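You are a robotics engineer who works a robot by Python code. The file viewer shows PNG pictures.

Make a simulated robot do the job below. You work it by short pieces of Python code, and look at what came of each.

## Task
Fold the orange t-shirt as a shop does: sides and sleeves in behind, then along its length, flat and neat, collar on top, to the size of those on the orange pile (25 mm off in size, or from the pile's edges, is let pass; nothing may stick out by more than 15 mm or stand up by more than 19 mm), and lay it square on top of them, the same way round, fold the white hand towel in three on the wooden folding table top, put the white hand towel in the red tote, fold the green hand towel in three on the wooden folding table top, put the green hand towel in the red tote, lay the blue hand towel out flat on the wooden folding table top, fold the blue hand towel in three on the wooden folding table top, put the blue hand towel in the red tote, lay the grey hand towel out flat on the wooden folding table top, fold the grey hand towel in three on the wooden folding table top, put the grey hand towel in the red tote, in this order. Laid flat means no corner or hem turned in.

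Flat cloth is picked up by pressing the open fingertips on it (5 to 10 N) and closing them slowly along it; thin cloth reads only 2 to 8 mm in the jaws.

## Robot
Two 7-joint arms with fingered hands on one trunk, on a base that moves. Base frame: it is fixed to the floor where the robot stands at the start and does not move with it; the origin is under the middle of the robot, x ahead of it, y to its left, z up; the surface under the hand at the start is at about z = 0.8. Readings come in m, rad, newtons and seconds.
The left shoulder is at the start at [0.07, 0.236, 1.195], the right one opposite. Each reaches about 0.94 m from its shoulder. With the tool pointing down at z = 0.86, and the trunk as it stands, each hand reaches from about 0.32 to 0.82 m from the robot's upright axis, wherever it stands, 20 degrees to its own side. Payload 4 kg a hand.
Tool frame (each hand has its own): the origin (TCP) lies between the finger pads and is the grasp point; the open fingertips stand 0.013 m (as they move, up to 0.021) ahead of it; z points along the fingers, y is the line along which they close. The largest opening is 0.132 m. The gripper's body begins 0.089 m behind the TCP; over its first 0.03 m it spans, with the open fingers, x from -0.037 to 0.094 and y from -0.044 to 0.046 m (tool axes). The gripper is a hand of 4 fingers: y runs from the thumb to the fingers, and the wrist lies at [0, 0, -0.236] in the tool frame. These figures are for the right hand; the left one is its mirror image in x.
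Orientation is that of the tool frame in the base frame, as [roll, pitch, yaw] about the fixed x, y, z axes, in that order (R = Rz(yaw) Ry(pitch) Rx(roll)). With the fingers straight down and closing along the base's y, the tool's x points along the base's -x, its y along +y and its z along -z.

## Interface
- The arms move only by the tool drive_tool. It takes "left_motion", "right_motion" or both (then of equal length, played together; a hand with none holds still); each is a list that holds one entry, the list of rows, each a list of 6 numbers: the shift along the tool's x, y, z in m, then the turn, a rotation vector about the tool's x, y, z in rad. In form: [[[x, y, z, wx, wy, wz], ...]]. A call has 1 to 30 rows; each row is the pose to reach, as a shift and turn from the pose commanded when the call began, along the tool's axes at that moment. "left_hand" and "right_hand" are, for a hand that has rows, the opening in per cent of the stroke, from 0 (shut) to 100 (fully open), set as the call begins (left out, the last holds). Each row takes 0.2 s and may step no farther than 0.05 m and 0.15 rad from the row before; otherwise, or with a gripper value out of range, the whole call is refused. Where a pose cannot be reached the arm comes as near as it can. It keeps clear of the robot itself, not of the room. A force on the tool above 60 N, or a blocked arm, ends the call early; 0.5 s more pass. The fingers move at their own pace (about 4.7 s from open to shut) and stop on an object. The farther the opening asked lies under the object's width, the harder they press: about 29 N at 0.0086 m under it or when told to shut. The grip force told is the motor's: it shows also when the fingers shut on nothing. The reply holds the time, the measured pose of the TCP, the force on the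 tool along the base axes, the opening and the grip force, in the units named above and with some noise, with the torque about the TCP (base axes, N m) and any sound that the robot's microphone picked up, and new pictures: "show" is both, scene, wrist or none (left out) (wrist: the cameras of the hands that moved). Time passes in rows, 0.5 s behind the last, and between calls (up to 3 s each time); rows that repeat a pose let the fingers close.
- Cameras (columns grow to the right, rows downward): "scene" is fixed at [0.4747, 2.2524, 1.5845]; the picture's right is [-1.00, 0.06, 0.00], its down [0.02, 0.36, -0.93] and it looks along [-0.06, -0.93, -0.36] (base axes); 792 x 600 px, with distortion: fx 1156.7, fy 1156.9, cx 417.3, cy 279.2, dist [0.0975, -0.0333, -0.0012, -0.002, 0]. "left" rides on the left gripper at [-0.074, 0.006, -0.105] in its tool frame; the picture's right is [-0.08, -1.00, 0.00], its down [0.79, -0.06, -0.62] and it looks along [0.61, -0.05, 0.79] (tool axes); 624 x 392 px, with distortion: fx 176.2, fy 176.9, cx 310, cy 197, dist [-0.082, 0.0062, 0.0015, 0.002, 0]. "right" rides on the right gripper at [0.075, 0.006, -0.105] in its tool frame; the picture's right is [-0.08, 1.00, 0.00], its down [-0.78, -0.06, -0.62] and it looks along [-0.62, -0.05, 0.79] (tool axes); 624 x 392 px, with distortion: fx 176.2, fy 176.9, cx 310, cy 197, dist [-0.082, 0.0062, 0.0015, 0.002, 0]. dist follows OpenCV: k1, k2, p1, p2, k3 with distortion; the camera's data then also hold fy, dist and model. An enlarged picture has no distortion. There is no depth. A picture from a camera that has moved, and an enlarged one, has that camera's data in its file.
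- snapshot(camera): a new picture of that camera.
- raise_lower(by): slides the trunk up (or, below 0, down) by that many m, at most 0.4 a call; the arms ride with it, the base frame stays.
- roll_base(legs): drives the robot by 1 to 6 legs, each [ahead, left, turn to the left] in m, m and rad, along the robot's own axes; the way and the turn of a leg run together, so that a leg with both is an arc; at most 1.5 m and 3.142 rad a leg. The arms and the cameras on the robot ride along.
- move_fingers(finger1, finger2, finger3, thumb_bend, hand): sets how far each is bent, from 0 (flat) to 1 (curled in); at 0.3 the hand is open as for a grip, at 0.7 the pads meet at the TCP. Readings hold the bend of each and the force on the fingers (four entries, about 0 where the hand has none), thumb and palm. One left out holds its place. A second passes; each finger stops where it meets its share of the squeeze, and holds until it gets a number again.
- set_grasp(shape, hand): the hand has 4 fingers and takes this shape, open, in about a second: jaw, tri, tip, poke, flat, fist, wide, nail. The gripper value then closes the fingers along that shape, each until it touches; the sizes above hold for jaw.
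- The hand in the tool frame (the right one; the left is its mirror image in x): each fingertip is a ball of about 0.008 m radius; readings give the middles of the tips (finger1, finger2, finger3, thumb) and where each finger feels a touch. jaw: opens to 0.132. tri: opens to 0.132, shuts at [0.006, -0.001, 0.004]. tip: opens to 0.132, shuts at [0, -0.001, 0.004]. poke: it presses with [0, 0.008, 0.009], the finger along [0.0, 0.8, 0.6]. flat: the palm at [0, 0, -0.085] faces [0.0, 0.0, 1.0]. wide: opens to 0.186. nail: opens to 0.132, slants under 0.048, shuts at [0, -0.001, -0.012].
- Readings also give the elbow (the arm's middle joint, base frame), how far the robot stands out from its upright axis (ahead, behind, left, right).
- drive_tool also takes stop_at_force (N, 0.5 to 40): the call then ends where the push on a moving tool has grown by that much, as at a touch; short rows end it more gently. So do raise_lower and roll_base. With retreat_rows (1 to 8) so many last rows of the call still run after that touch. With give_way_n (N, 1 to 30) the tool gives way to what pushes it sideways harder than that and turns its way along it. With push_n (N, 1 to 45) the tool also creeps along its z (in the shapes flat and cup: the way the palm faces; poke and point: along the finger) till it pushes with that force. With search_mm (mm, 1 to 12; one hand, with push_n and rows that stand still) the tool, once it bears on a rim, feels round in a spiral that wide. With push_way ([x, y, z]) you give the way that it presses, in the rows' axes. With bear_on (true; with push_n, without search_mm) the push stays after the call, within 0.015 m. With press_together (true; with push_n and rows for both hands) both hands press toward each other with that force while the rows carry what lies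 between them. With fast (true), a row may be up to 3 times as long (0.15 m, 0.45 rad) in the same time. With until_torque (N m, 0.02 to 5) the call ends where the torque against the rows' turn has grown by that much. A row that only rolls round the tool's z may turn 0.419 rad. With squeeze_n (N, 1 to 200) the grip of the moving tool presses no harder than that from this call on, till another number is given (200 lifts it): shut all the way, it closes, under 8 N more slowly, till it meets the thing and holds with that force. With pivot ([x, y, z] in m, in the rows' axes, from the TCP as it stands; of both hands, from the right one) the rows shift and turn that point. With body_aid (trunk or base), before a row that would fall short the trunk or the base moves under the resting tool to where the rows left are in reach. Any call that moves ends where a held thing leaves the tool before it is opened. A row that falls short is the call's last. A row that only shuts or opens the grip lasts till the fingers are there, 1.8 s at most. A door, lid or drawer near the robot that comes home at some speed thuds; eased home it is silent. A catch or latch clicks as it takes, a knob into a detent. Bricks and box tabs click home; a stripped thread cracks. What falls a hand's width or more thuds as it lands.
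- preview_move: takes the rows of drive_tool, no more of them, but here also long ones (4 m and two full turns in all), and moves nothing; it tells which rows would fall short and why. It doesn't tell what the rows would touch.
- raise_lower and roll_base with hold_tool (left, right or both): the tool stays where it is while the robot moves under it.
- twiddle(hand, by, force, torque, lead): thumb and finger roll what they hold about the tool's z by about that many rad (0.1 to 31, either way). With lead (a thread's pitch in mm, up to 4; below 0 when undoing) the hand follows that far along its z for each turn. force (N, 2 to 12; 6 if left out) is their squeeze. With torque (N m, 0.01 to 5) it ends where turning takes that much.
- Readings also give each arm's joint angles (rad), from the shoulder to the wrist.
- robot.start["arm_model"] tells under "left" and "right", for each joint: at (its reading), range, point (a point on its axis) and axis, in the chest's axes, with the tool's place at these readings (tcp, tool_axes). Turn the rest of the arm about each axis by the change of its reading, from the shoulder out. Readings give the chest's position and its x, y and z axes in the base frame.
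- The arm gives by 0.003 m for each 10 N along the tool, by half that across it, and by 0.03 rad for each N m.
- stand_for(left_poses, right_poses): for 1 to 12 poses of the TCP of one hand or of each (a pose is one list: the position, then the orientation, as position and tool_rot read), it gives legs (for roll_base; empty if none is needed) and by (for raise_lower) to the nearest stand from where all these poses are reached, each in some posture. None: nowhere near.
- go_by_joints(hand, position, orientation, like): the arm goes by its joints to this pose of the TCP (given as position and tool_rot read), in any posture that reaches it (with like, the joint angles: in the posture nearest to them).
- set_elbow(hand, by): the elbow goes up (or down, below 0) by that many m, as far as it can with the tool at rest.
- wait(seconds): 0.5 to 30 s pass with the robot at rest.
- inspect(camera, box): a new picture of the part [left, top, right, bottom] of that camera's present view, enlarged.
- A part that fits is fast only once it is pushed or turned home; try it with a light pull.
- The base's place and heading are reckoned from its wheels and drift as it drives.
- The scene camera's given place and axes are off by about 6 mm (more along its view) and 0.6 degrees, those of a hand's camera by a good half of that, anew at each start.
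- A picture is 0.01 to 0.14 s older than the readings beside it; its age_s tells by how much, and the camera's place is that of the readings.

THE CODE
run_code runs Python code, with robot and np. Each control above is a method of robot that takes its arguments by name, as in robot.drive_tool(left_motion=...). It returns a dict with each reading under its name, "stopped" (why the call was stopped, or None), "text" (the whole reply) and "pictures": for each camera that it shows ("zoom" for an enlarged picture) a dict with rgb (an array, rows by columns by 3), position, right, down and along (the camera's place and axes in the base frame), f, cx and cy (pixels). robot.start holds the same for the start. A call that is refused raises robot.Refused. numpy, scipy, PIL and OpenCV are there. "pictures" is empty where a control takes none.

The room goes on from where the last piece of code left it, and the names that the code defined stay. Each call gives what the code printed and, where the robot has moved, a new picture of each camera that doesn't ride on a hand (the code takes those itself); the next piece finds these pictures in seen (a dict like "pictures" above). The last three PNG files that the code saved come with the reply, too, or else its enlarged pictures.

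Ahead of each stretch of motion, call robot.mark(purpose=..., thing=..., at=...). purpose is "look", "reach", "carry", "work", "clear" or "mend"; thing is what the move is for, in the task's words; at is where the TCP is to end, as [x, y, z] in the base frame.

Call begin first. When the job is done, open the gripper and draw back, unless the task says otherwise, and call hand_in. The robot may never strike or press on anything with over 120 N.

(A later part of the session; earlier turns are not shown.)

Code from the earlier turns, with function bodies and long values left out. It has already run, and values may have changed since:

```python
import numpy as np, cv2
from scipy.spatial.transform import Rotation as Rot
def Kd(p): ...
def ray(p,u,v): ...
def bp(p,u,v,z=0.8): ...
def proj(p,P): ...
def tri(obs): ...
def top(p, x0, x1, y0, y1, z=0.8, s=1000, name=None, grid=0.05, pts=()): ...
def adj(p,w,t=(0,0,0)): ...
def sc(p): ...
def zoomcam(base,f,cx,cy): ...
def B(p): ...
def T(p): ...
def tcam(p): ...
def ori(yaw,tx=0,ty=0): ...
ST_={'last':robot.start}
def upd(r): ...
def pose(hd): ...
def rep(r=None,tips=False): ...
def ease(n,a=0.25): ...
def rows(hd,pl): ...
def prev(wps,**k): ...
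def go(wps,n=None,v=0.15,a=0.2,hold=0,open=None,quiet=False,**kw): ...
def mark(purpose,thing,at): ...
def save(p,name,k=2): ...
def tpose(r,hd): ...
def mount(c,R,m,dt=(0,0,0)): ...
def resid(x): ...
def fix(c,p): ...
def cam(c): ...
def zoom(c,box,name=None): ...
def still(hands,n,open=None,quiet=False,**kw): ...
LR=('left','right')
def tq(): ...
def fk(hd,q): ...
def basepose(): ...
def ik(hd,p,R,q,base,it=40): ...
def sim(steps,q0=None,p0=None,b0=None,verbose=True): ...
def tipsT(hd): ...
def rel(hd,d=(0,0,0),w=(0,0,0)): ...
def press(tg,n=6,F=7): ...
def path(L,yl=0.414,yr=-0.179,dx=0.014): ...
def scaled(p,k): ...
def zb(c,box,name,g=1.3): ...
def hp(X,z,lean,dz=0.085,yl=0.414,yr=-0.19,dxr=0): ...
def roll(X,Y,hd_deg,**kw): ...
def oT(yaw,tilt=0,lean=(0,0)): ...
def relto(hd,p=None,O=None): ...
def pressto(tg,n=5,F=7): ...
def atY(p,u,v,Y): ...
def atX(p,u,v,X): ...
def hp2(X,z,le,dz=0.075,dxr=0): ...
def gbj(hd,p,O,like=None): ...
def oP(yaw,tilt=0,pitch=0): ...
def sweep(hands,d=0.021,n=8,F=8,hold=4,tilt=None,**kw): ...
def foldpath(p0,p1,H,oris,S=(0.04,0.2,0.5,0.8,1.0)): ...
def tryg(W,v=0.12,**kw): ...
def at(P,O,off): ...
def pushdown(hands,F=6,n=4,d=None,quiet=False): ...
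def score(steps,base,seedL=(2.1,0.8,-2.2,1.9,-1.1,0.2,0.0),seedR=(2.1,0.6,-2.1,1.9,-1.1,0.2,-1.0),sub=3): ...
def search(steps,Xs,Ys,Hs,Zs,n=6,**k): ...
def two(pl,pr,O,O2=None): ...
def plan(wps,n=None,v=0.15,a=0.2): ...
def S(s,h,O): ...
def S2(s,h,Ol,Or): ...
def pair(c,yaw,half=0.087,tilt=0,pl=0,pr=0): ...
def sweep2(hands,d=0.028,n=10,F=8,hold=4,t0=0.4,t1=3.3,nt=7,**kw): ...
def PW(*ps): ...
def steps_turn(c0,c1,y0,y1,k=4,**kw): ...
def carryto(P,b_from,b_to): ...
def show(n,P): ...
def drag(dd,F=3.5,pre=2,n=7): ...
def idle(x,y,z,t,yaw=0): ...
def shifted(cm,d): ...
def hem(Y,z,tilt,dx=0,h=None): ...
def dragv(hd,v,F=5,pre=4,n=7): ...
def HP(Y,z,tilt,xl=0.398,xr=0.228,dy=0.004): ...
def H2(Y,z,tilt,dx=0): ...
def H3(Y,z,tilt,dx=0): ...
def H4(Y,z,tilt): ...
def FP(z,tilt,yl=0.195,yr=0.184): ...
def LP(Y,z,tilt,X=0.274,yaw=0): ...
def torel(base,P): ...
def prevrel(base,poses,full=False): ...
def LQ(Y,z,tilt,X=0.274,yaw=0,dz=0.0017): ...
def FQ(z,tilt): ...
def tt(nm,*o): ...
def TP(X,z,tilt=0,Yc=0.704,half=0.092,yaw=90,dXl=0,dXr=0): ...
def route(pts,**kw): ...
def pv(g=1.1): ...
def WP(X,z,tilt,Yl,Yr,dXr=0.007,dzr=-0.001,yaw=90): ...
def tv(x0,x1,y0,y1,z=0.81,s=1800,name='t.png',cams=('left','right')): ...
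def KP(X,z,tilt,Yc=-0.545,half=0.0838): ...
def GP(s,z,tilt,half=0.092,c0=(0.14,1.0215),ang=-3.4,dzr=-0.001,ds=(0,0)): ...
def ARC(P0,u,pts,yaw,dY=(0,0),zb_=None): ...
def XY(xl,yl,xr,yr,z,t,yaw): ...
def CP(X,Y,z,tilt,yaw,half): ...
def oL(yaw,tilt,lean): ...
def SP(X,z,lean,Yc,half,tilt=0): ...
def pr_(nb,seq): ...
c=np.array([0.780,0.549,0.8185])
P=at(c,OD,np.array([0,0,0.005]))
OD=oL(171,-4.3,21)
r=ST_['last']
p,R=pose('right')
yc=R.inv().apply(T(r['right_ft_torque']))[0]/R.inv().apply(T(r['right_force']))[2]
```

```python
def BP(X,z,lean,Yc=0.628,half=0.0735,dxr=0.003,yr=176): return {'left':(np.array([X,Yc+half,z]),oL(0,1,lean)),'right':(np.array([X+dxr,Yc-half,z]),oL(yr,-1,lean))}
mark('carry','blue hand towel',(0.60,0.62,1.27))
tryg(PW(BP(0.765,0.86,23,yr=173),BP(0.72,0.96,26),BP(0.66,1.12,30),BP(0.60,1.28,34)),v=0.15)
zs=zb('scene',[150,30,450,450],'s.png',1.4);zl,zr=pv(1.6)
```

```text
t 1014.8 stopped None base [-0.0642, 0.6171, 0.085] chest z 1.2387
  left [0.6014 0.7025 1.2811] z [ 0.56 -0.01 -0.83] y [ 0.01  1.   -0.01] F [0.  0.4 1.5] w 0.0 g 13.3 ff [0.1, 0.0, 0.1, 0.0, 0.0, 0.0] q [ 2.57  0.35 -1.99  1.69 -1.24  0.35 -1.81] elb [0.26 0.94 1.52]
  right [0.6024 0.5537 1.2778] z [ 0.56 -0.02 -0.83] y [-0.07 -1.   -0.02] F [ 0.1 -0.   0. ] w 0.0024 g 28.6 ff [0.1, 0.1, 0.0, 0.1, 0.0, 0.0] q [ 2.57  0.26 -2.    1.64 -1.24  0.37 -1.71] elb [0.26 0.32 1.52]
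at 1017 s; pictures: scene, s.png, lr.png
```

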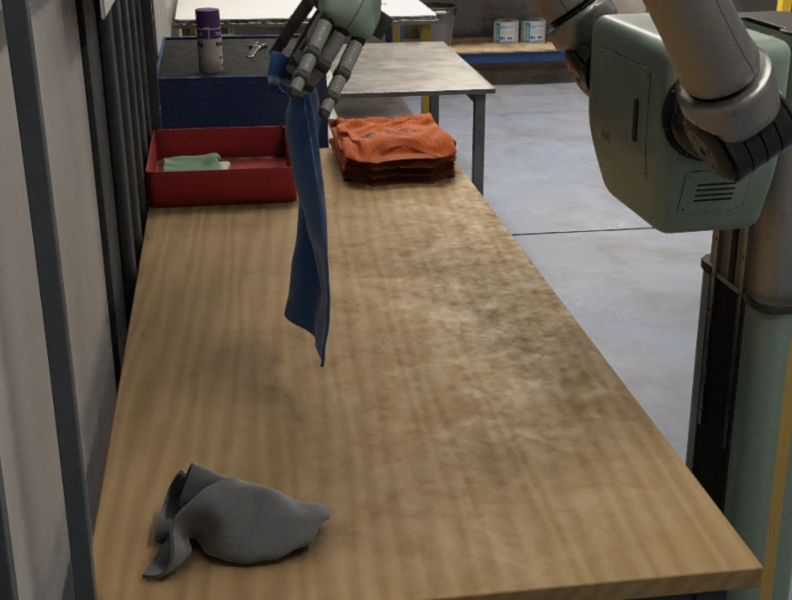

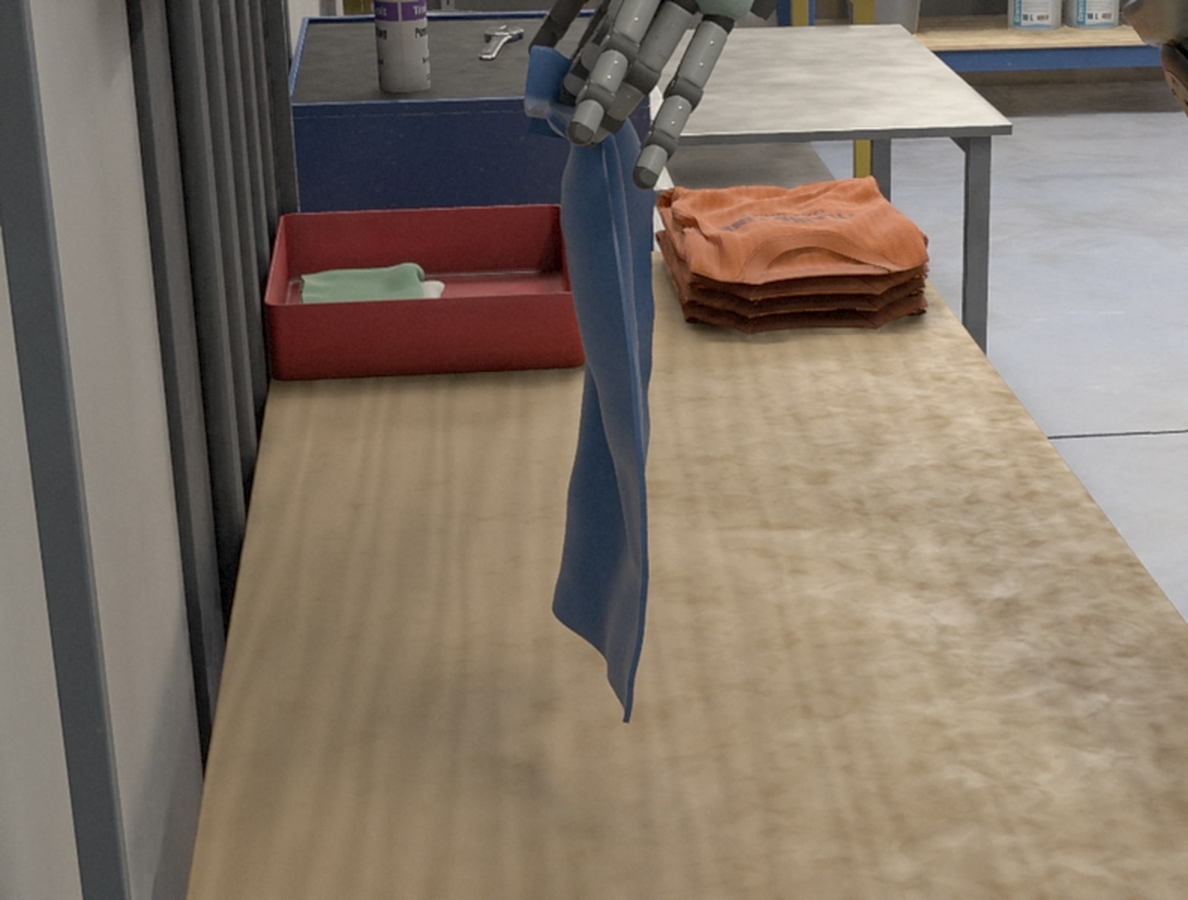

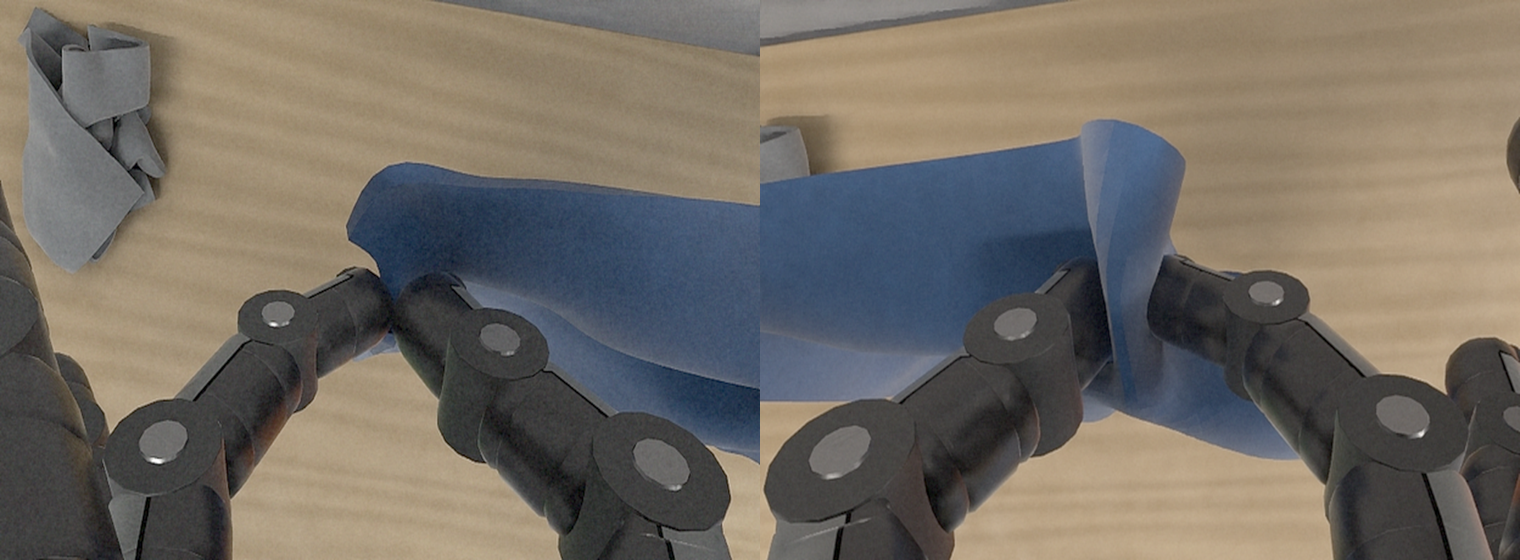

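```python
print('corners',atY(zs,627,722,0.75).round(3),atY(zs,553,612,0.51).round(3))
zlG0=zb('left',[210,108,270,183],'g.png',1.4)
b=basepose();nb=(-0.19,b[1],0,b[3])
lay=[BP(0.17,1.24,24),BP(0.168,1.205,22),BP(0.215,1.165,22),BP(0.30,1.095,22),BP(0.40,1.0,22),BP(0.50,0.905,22),BP(0.555,0.85,22),BP(0.575,0.824,22)]
pr_(nb,lay)
mark('carry','blue hand towel',(0.575,0.628,0.824))
route([(-0.19,b[1],0)])
```

```text
corners [0.576 0.75  0.899] [0.612 0.51  0.878]
[-0.19, 0.62, 0.0, 1.239] every row is in reach
t 1019.4 stopped None base [-0.2441, 0.5989, 0.089] chest z 1.2388
  left [0.4134 0.7052 1.2816] z [ 0.56 -0.01 -0.83] y [-0.    1.   -0.01] F [-0.6  0.2  1.9] w 0.0 g 12.9 ff [0.1, 0.0, 0.1, 0.0, 0.0, 0.0] q [ 2.57  0.35 -1.99  1.69 -1.24  0.35 -1.81] elb [0.07 0.95 1.52]
  right [0.4146 0.5571 1.2782] z [ 0.56 -0.02 -0.83] y [-0.06 -1.   -0.02] F [-0.  -0.3 -0.6] w 0.0024 g 29.1 ff [0.1, 0.0, 0.1, 0.0, 0.0, 0.0] q [ 2.57  0.26 -2.    1.65 -1.24  0.37 -1.71] elb [0.08 0.32 1.52]
base now [-0.188  0.619 -0.151  1.239]
at 1020 s; pictures: scene, g.png
```

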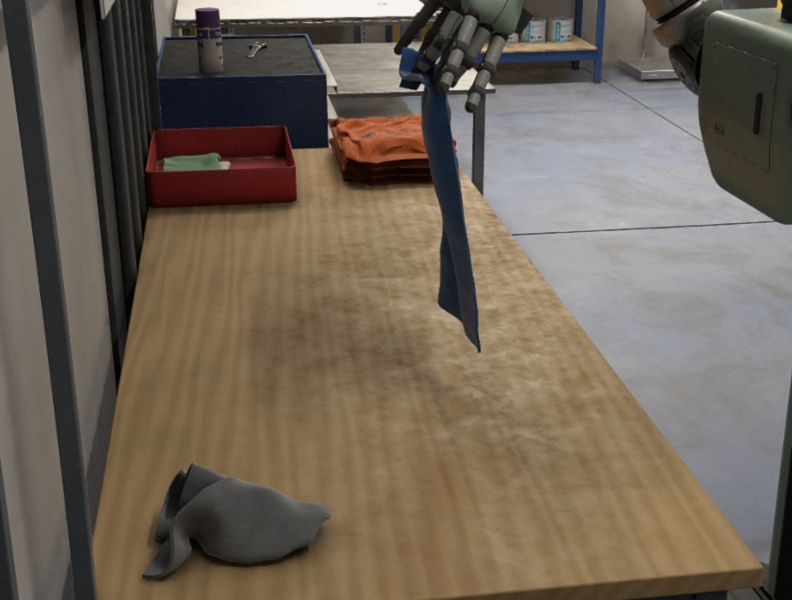

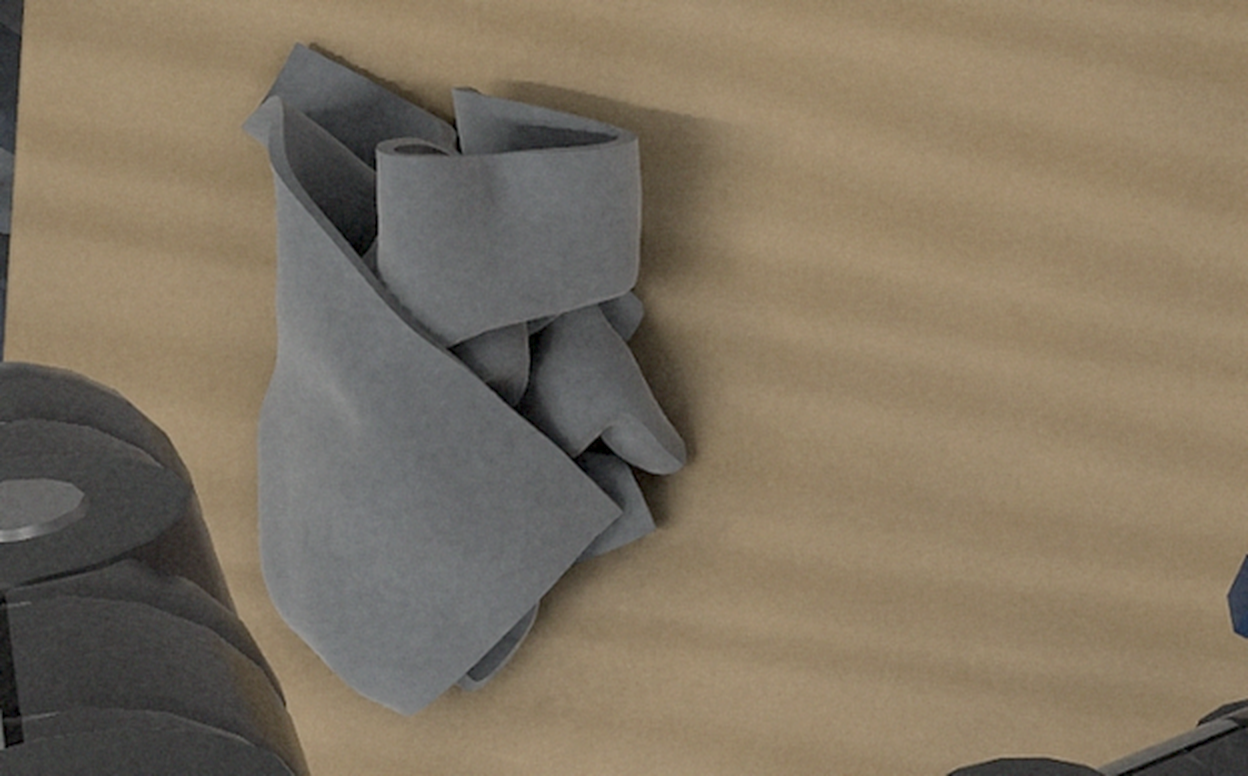

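```python
import inspect as _ins
rep(tips=True)
print(basepose())
```

```text
t 1019.4 stopped None base [-0.2441, 0.5989, 0.089] chest z 1.2388
  left [0.4134 0.7052 1.2816] z [ 0.56 -0.01 -0.83] y [-0.    1.   -0.01] F [-0.6  0.2  1.9] w 0.0 g 12.9 ff [0.1, 0.0, 0.1, 0.0, 0.0, 0.0] q [ 2.57  0.35 -1.99  1.69 -1.24  0.35 -1.81] elb [0.07 0.95 1.52]
    tips [[-0.0227, 0.0881, -0.0012], [-0.0004, 0.0105, 0.006], [0.0229, 0.0826, 0.0014], [0.0, -0.0074, 0.0036]] [0.15, 0.68, 0.19, 0.7]
  right [0.4146 0.5571 1.2782] z [ 0.56 -0.02 -0.83] y [-0.06 -1.   -0.02] F [-0.  -0.3 -0.6] w 0.0024 g 29.1 ff [0.1, 0.0, 0.1, 0.0, 0.0, 0.0] q [ 2.57  0.26 -2.    1.65 -1.24  0.37 -1.71] elb [0.08 0.32 1.52]
    tips [[0.0233, 0.0778, 0.0043], [0.0004, 0.0062, 0.0064], [-0.023, 0.0791, 0.0043], [0.0001, -0.0134, 0.0032]] [0.26, 0.71, 0.27, 0.68]
[-0.18827566  0.61872312 -0.15067562  1.2388    ]
at 1020 s; pictures: none, as the robot has not moved
```

```python
a=zb('scene',None,'s.png',1.2)
for p in lay: print({h:np.round(p[h][0],3) for h in LR})
```

```text
{'left': array([0.17 , 0.702, 1.24 ]), 'right': array([0.173, 0.554, 1.24 ])}
{'left': array([0.168, 0.702, 1.205]), 'right': array([0.171, 0.554, 1.205])}
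{'left': array([0.215, 0.702, 1.165]), 'right': array([0.218, 0.554, 1.165])}
{'left': array([0.3  , 0.702, 1.095]), 'right': array([0.303, 0.554, 1.095])}
{'left': array([0.4  , 0.702, 1.   ]), 'right': array([0.403, 0.554, 1.   ])}
{'left': array([0.5  , 0.702, 0.905]), 'right': array([0.503, 0.554, 0.905])}
{'left': array([0.555, 0.702, 0.85 ]), 'right': array([0.558, 0.554, 0.85 ])}
{'left': array([0.575, 0.702, 0.824]), 'right': array([0.578, 0.554, 0.824])}
at 1023 s; pictures: s.png
```

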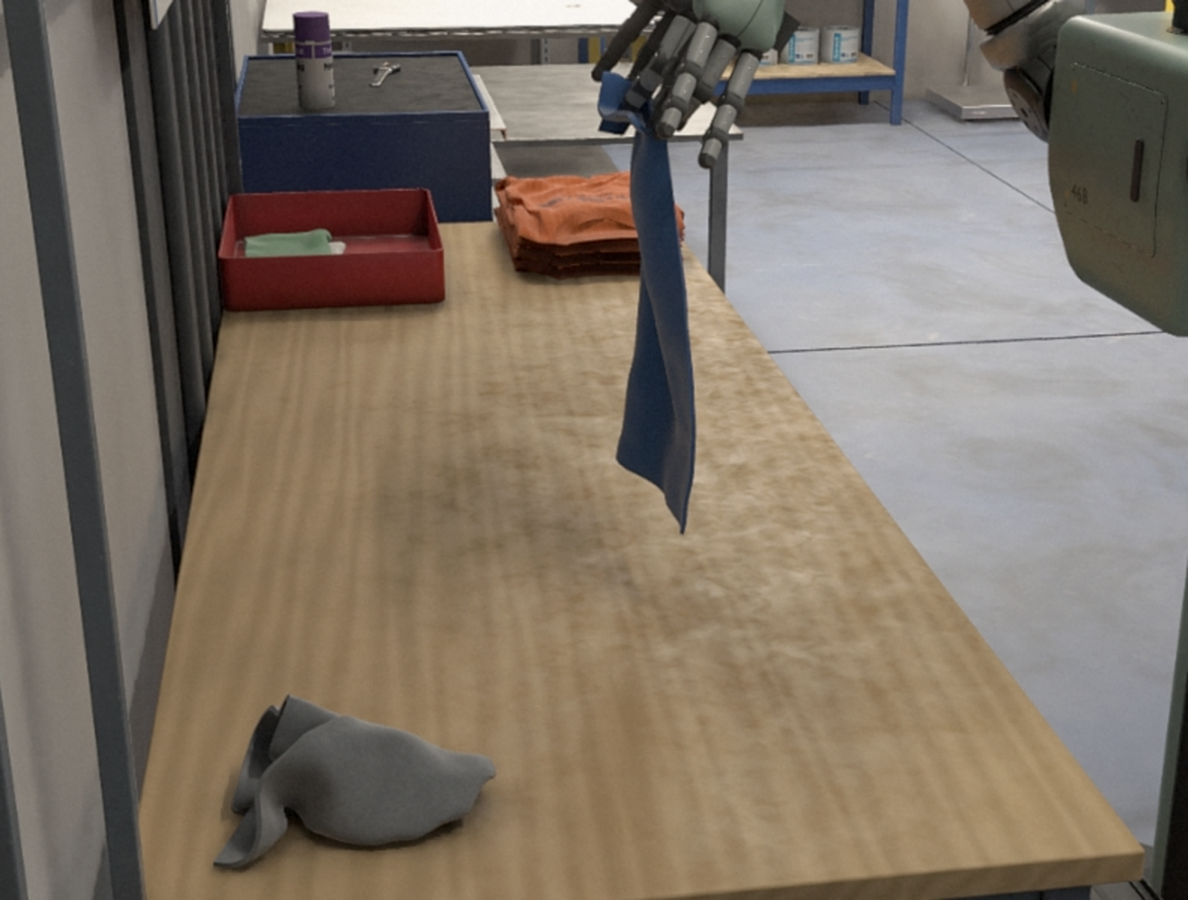

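```python
mark('carry','blue hand towel',(0.575,0.628,0.824))
tryg(PW(lay[0]),v=0.14)
a=zb('scene',[400,100,720,480],'s.png',1.3)
```

```text
t 1026.8 stopped None base [-0.2439, 0.5989, 0.089] chest z 1.2385
  left [0.1717 0.7022 1.2399] z [ 0.41 -0.02 -0.91] y [ 0.01  1.   -0.02] F [-0.1  0.5  1.3] w 0.0 g 13.8 ff [0.0, 0.0, 0.0, 0.1, 0.0, 0.0] q [ 2.74  0.52 -1.63  2.33 -1.31  0.68 -1.26] elb [0.01 1.   1.53]
  right [0.1739 0.5544 1.2394] z [ 0.41 -0.02 -0.91] y [-0.07 -1.   -0.01] F [ 0.1  0.5 -0.1] w 0.0024 g 28.7 ff [0.0, 0.0, 0.0, 0.0, 0.0, 0.0] q [ 2.78  0.43 -1.68  2.28 -1.26  0.69 -1.16] elb [-0.    0.27  1.55]
at 1028 s; pictures: scene, s.png
```

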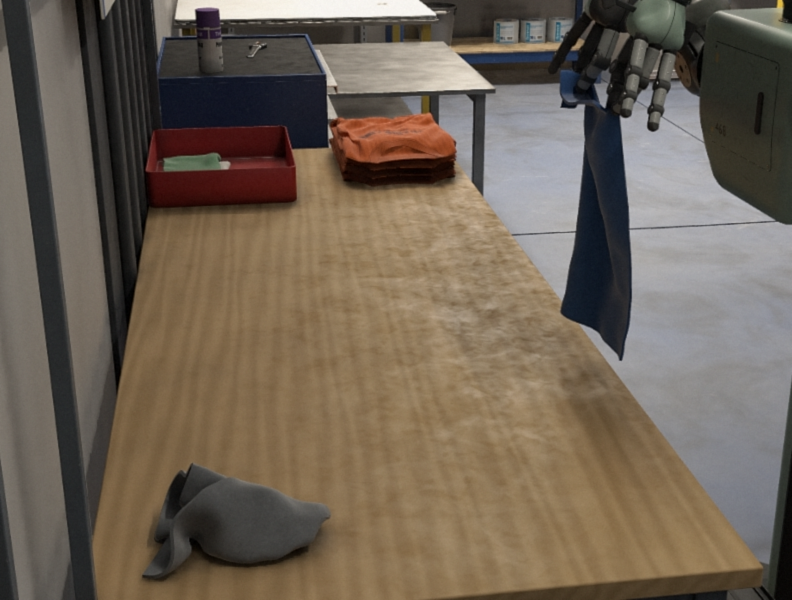

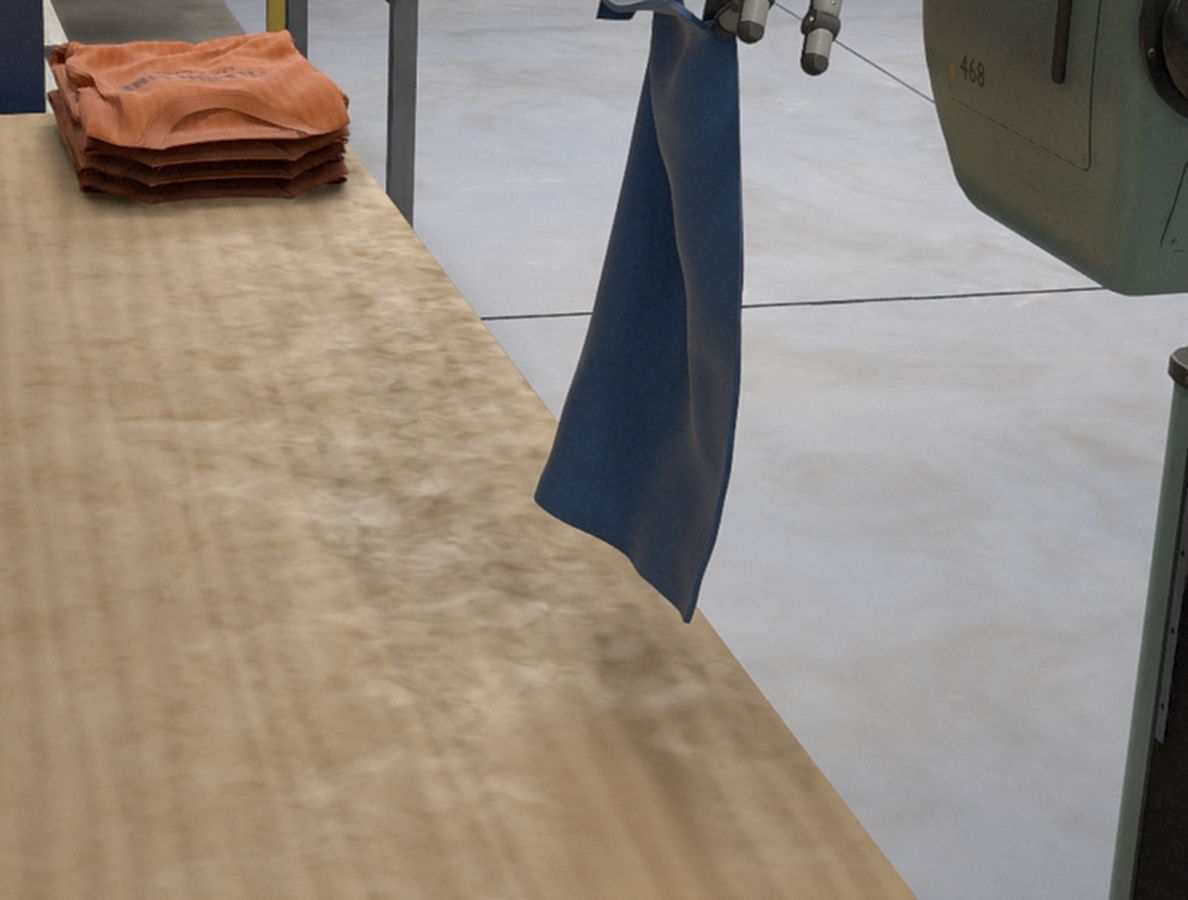

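```python
for Y in (0.74,0.76,0.78): print(atY(a,688,622,Y).round(3))
for Y in (0.50,0.52,0.54): print(atY(a,536,499,Y).round(3))
print('edge',bp(a,700,610,0.8).round(3),bp(a,555,420,0.8).round(3))
l=zb('left',None,'l.png',1.3);r=zb('right',None,'r.png',1.3)
```

```text
[0.166 0.74  0.872]
[0.173 0.76  0.882]
[0.18  0.78  0.892]
[0.199 0.5   0.858]
[0.204 0.52  0.866]
[0.21  0.54  0.875]
edge [0.1   0.573 0.8  ] [0.103 0.204 0.8  ]
at 1032 s; pictures: l.png, r.png
```

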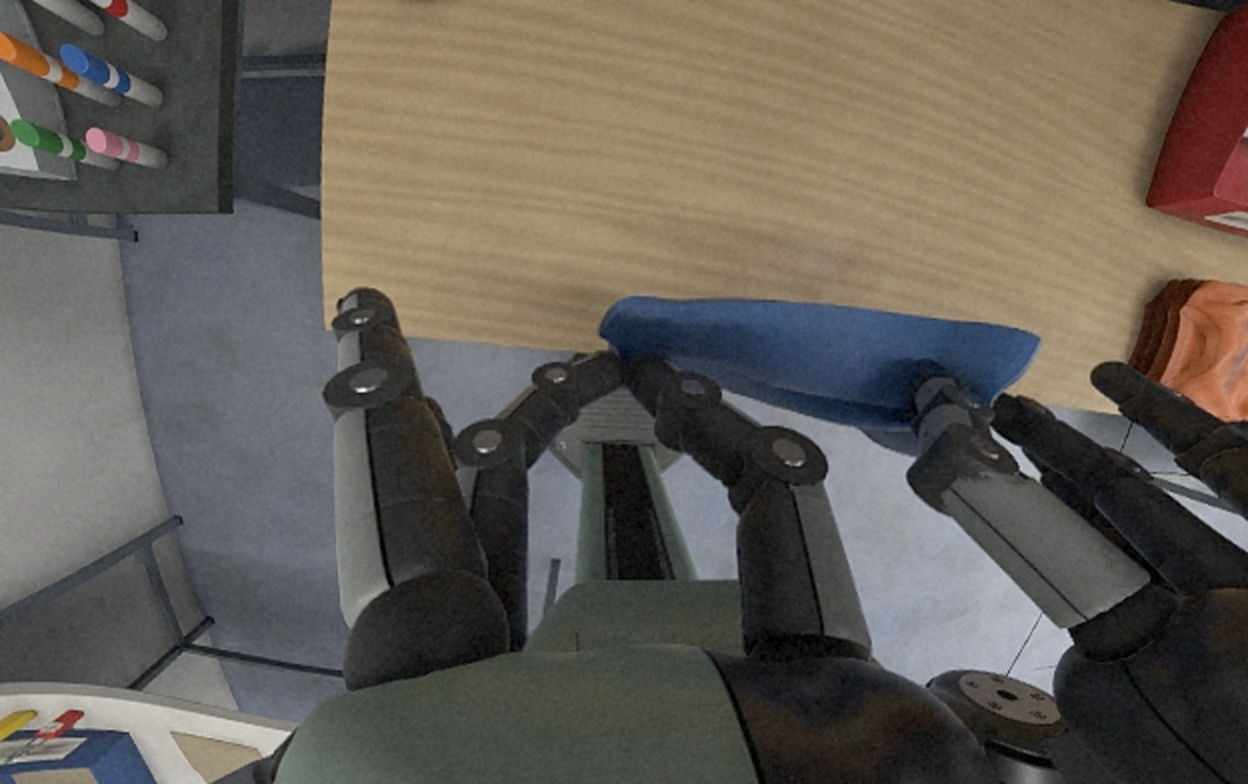

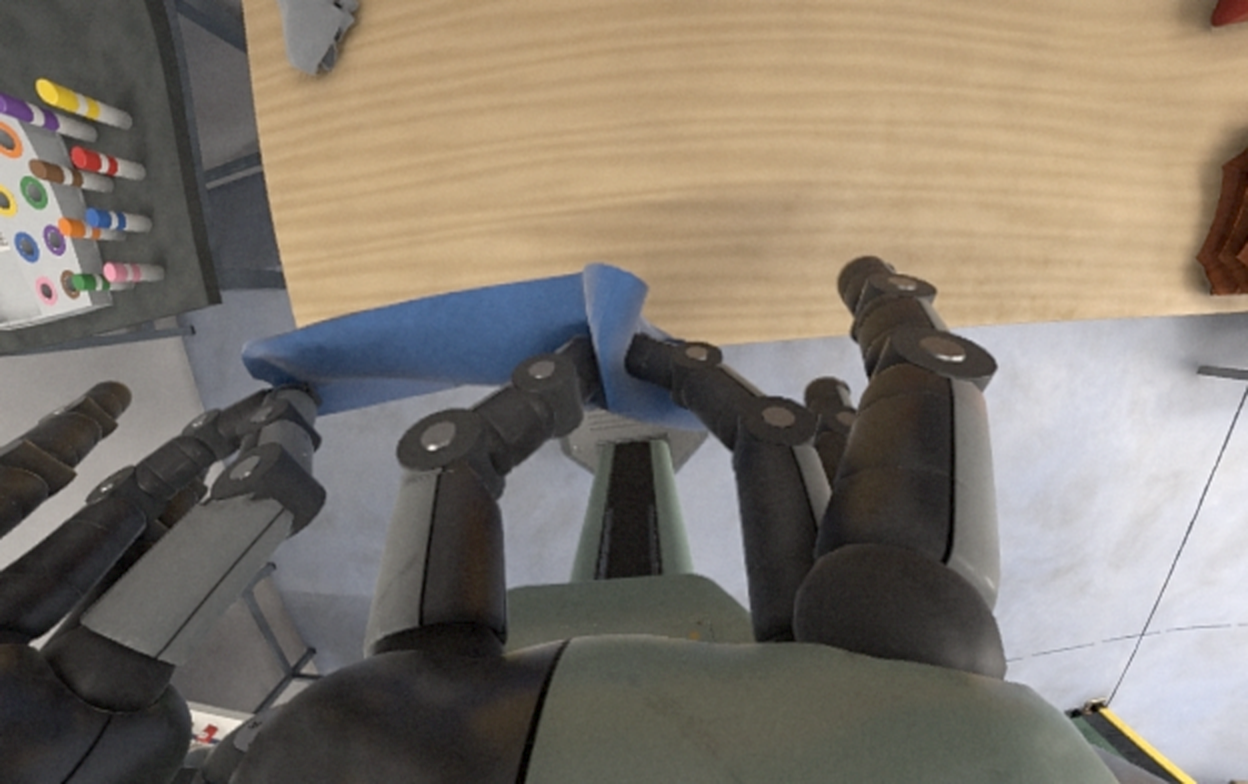

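```python
layA=[BP(0.152,1.212,22),BP(0.160,1.183,22),BP(0.21,1.148,22),BP(0.30,1.078,22),BP(0.40,0.988,22),BP(0.47,0.927,22)]
tryg(PW(*layA),v=0.12)
a=zb('scene',[300,170,700,470],'s.png',1.3)
```

```text
t 1041.3 stopped None base [-0.2439, 0.5989, 0.089] chest z 1.2395
  left [0.4699 0.7012 0.926 ] z [ 0.37 -0.02 -0.93] y [ 0.01  1.   -0.01] F [-0.4  0.2  1.4] w 0.0 g 13.0 ff [0.0, 0.0, 0.1, 0.0, 0.1, 0.1] q [ 1.91  0.28 -2.15  1.57 -0.96 -0.04 -1.86] elb [0.21 0.92 1.34]
  right [0.4727 0.557  0.9265] z [ 0.37 -0.01 -0.93] y [-0.06 -1.   -0.01] F [ 0.2 -0.1  0. ] w 0.0024 g 29.3 ff [0.0, 0.0, 0.1, 0.0, 0.0, 0.0] q [ 1.94  0.17 -2.22  1.52 -0.93  0.02 -1.72] elb [0.21 0.35 1.35]
at 1041 s; pictures: scene, s.png
```

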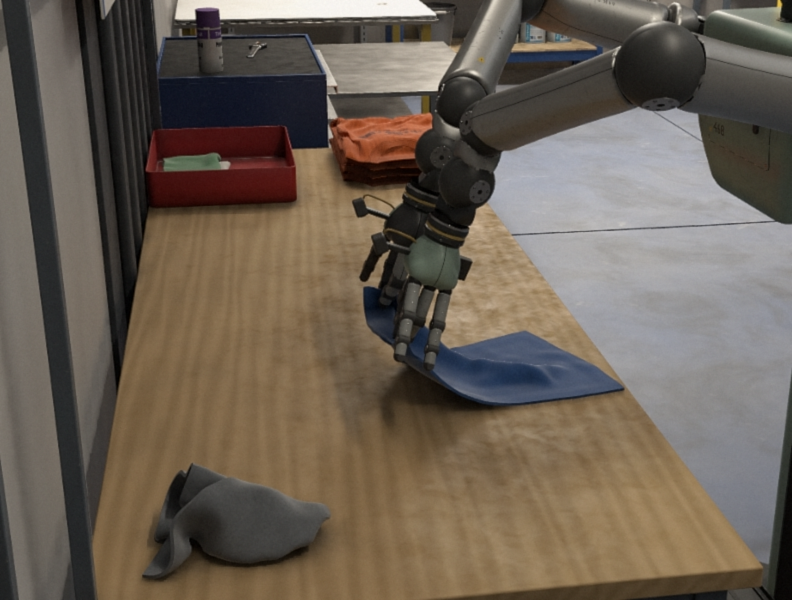

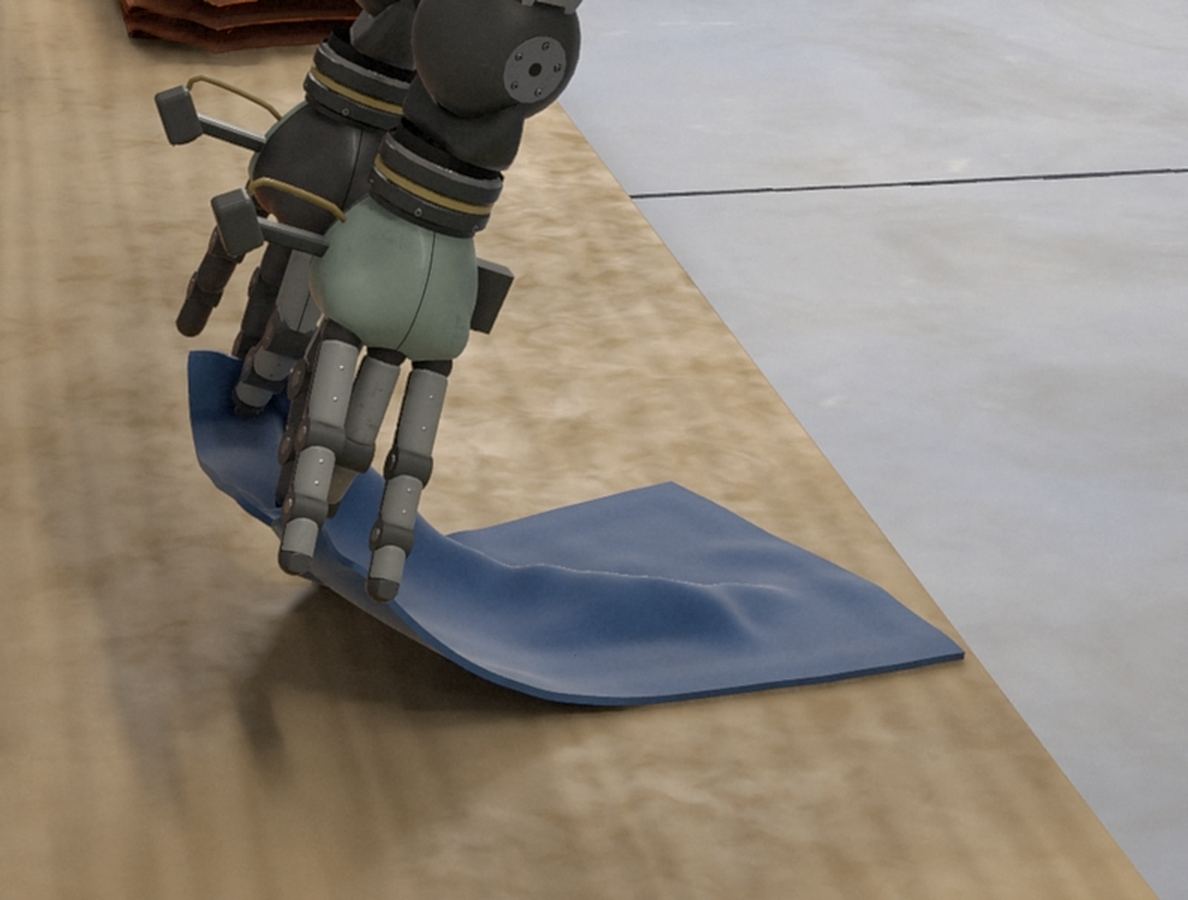

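```python
print(bp(a,963,657,0.802).round(3),bp(a,671,482,0.805).round(3),bp(a,590,706,0.802).round(3),bp(a,452,534,0.805).round(3))
ps=tv(0.08,0.62,0.38,0.88,z=0.805,s=1400)
```

```text
[0.108 0.693 0.802] [0.202 0.459 0.805] [0.308 0.718 0.802] [0.338 0.511 0.805]
at 1041 s; pictures: t.png
```

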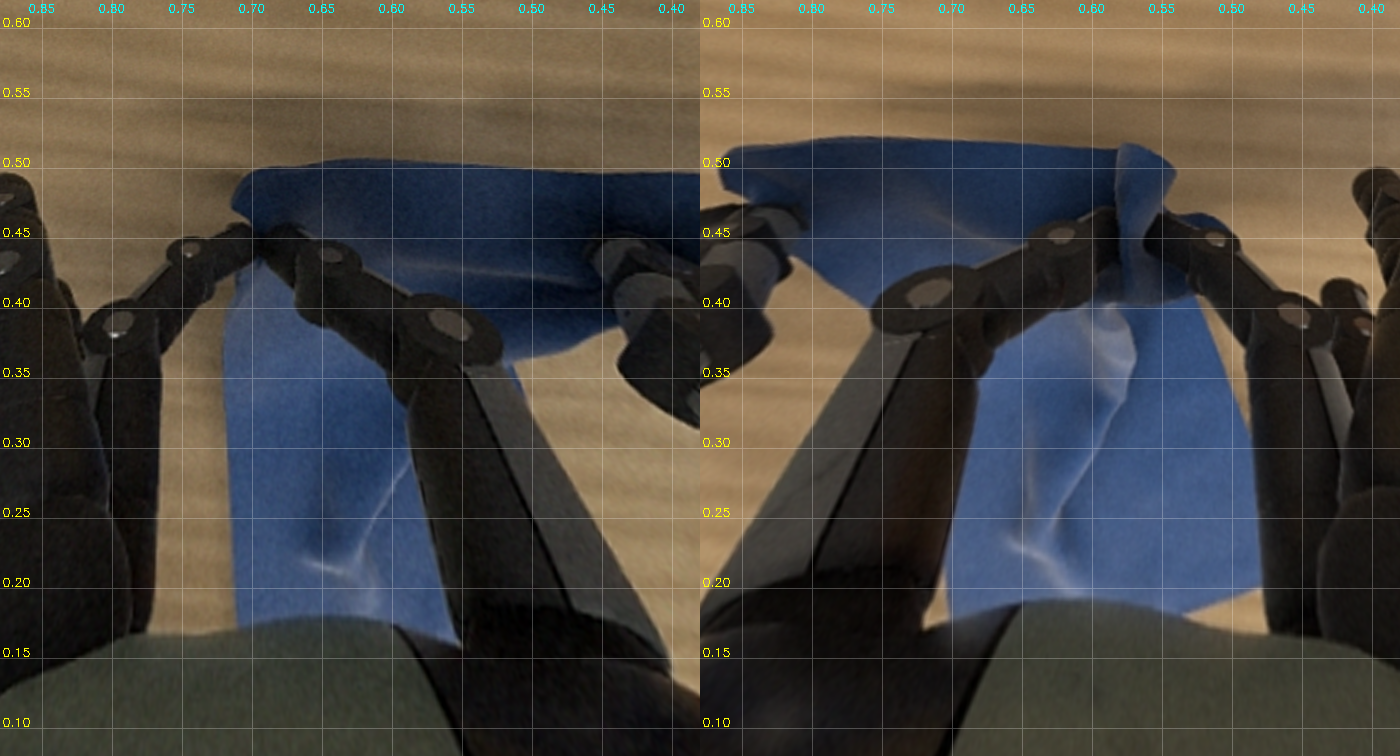

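```python
route([(-0.045,0.585,0)],hold_tool='both')
a=zb('scene',[300,170,700,470],'s.png',1.3)
```

```text
t 1045.2 stopped None base [-0.0954, 0.5787, 0.095] chest z 1.2381
  left [0.4719 0.6999 0.9263] z [ 0.37 -0.01 -0.93] y [ 0.01  1.   -0.01] F [-0.6 -0.1  1.7] w 0.0 g 13.4 ff [0.0, 0.1, 0.1, 0.0, 0.1, 0.0] q [ 2.    0.46 -2.14  2.13 -1.06 -0.25 -1.55] elb [0.33 0.95 1.36]
  right [0.4749 0.5552 0.9266] z [ 0.37 -0.02 -0.93] y [-0.07 -1.   -0.01] F [ 0.4 -0.1 -0.3] w 0.0024 g 28.7 ff [0.0, 0.0, 0.0, 0.0, 0.0, 0.0] q [ 2.01  0.16 -2.12  1.98 -1.06 -0.15 -1.3 ] elb [0.35 0.32 1.37]
base now [-0.042  0.585  0.193  1.238]
at 1045 s; pictures: scene, s.png
```

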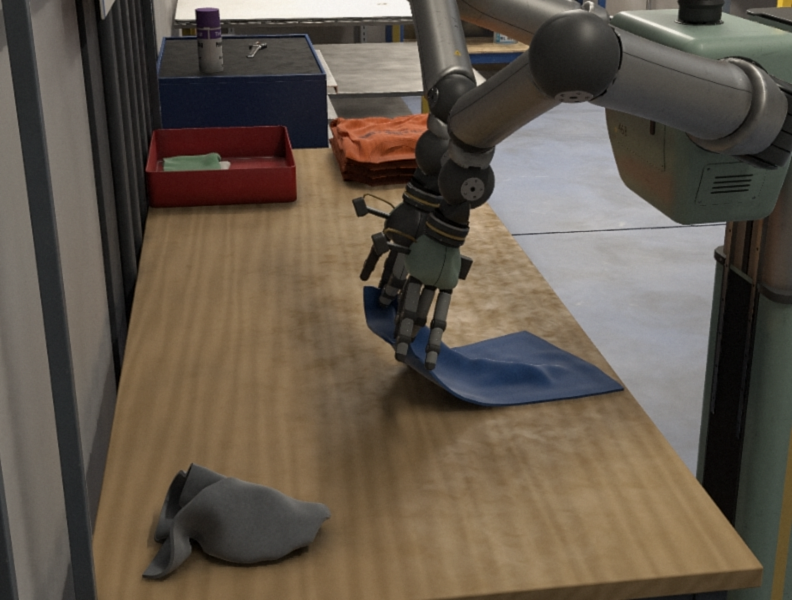

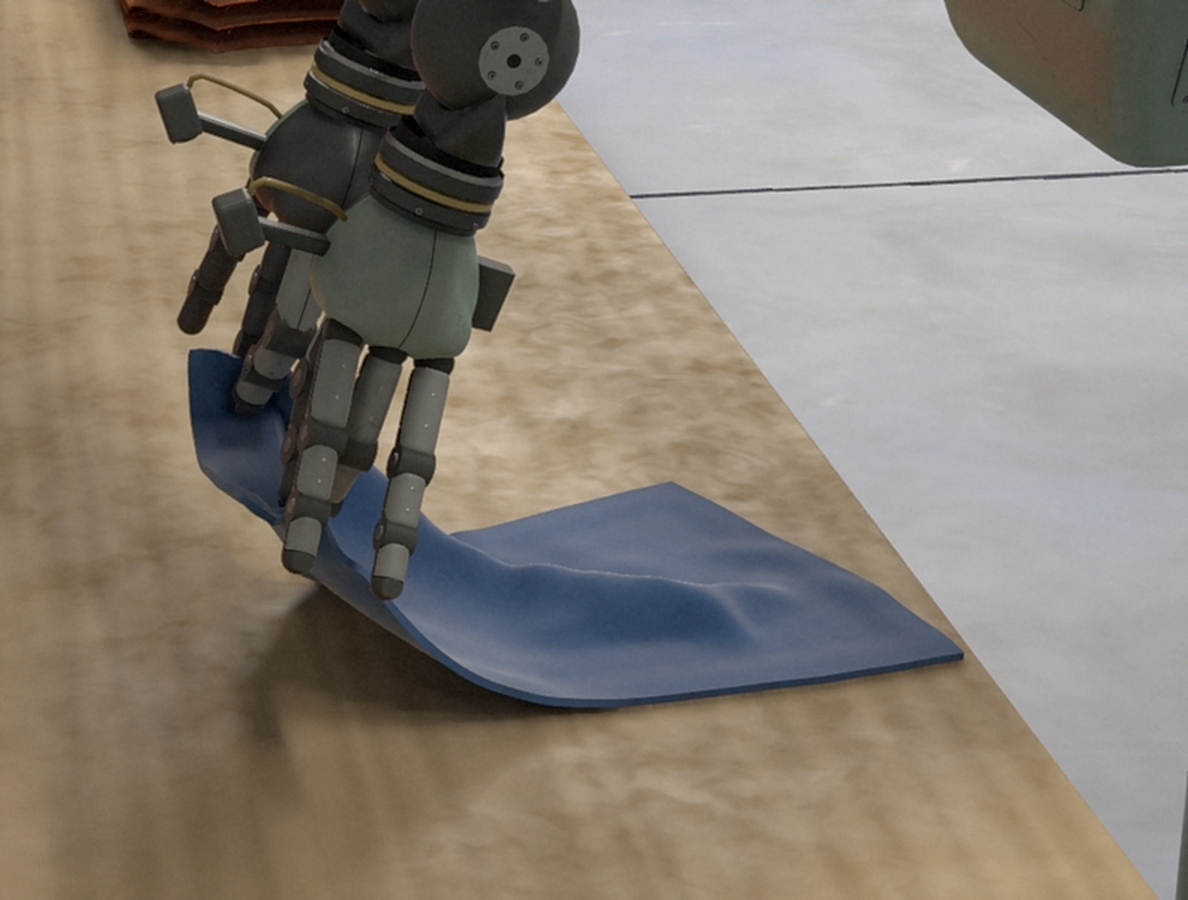

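```python
def BP2(Xl,Yl,psi,z,lean,sp=0.146):
    Z=Rot.from_euler('z',np.radians(psi));p=np.array([Xl,Yl,z])
    return {'left':(p,Z*oL(0,1,lean)),'right':(p+Z.apply([0.003,-sp,0]),Z*oL(176,-1,lean))}
tryg(PW(BP2(0.53,0.697,-4,0.89,19),BP2(0.575,0.692,-8,0.857,15),BP2(0.605,0.688,-10,0.84,12)),v=0.09)
a=zb('scene',[260,210,660,470],'s.png',1.3)
ps=tv(0.12,0.72,0.38,0.88,z=0.805,s=1400)
```

```text
t 1047.9 stopped None base [-0.0954, 0.5787, 0.095] chest z 1.2377
  left [0.6041 0.6875 0.8399] z [ 0.2  -0.06 -0.98] y [ 0.18  0.98 -0.02] F [-0.5 -0.1  1.2] w 0.0 g 13.7 ff [0.0, 0.1, 0.1, 0.0, 0.0, 0.1] q [ 1.73  0.28 -2.16  1.38 -0.92  0.09 -2.18] elb [0.36 0.89 1.28]
  right [0.5827 0.5441 0.84  ] z [ 0.2  -0.05 -0.98] y [-0.24 -0.97  0.  ] F [ 0.4  0.3 -0.2] w 0.0026 g 28.8 ff [0.0, 0.0, 0.0, 0.0, 0.0, 0.0] q [ 1.77  0.05 -2.22  1.35 -0.98  0.11 -1.57] elb [0.37 0.36 1.29]
at 1048 s; pictures: scene, s.png, t.png
```

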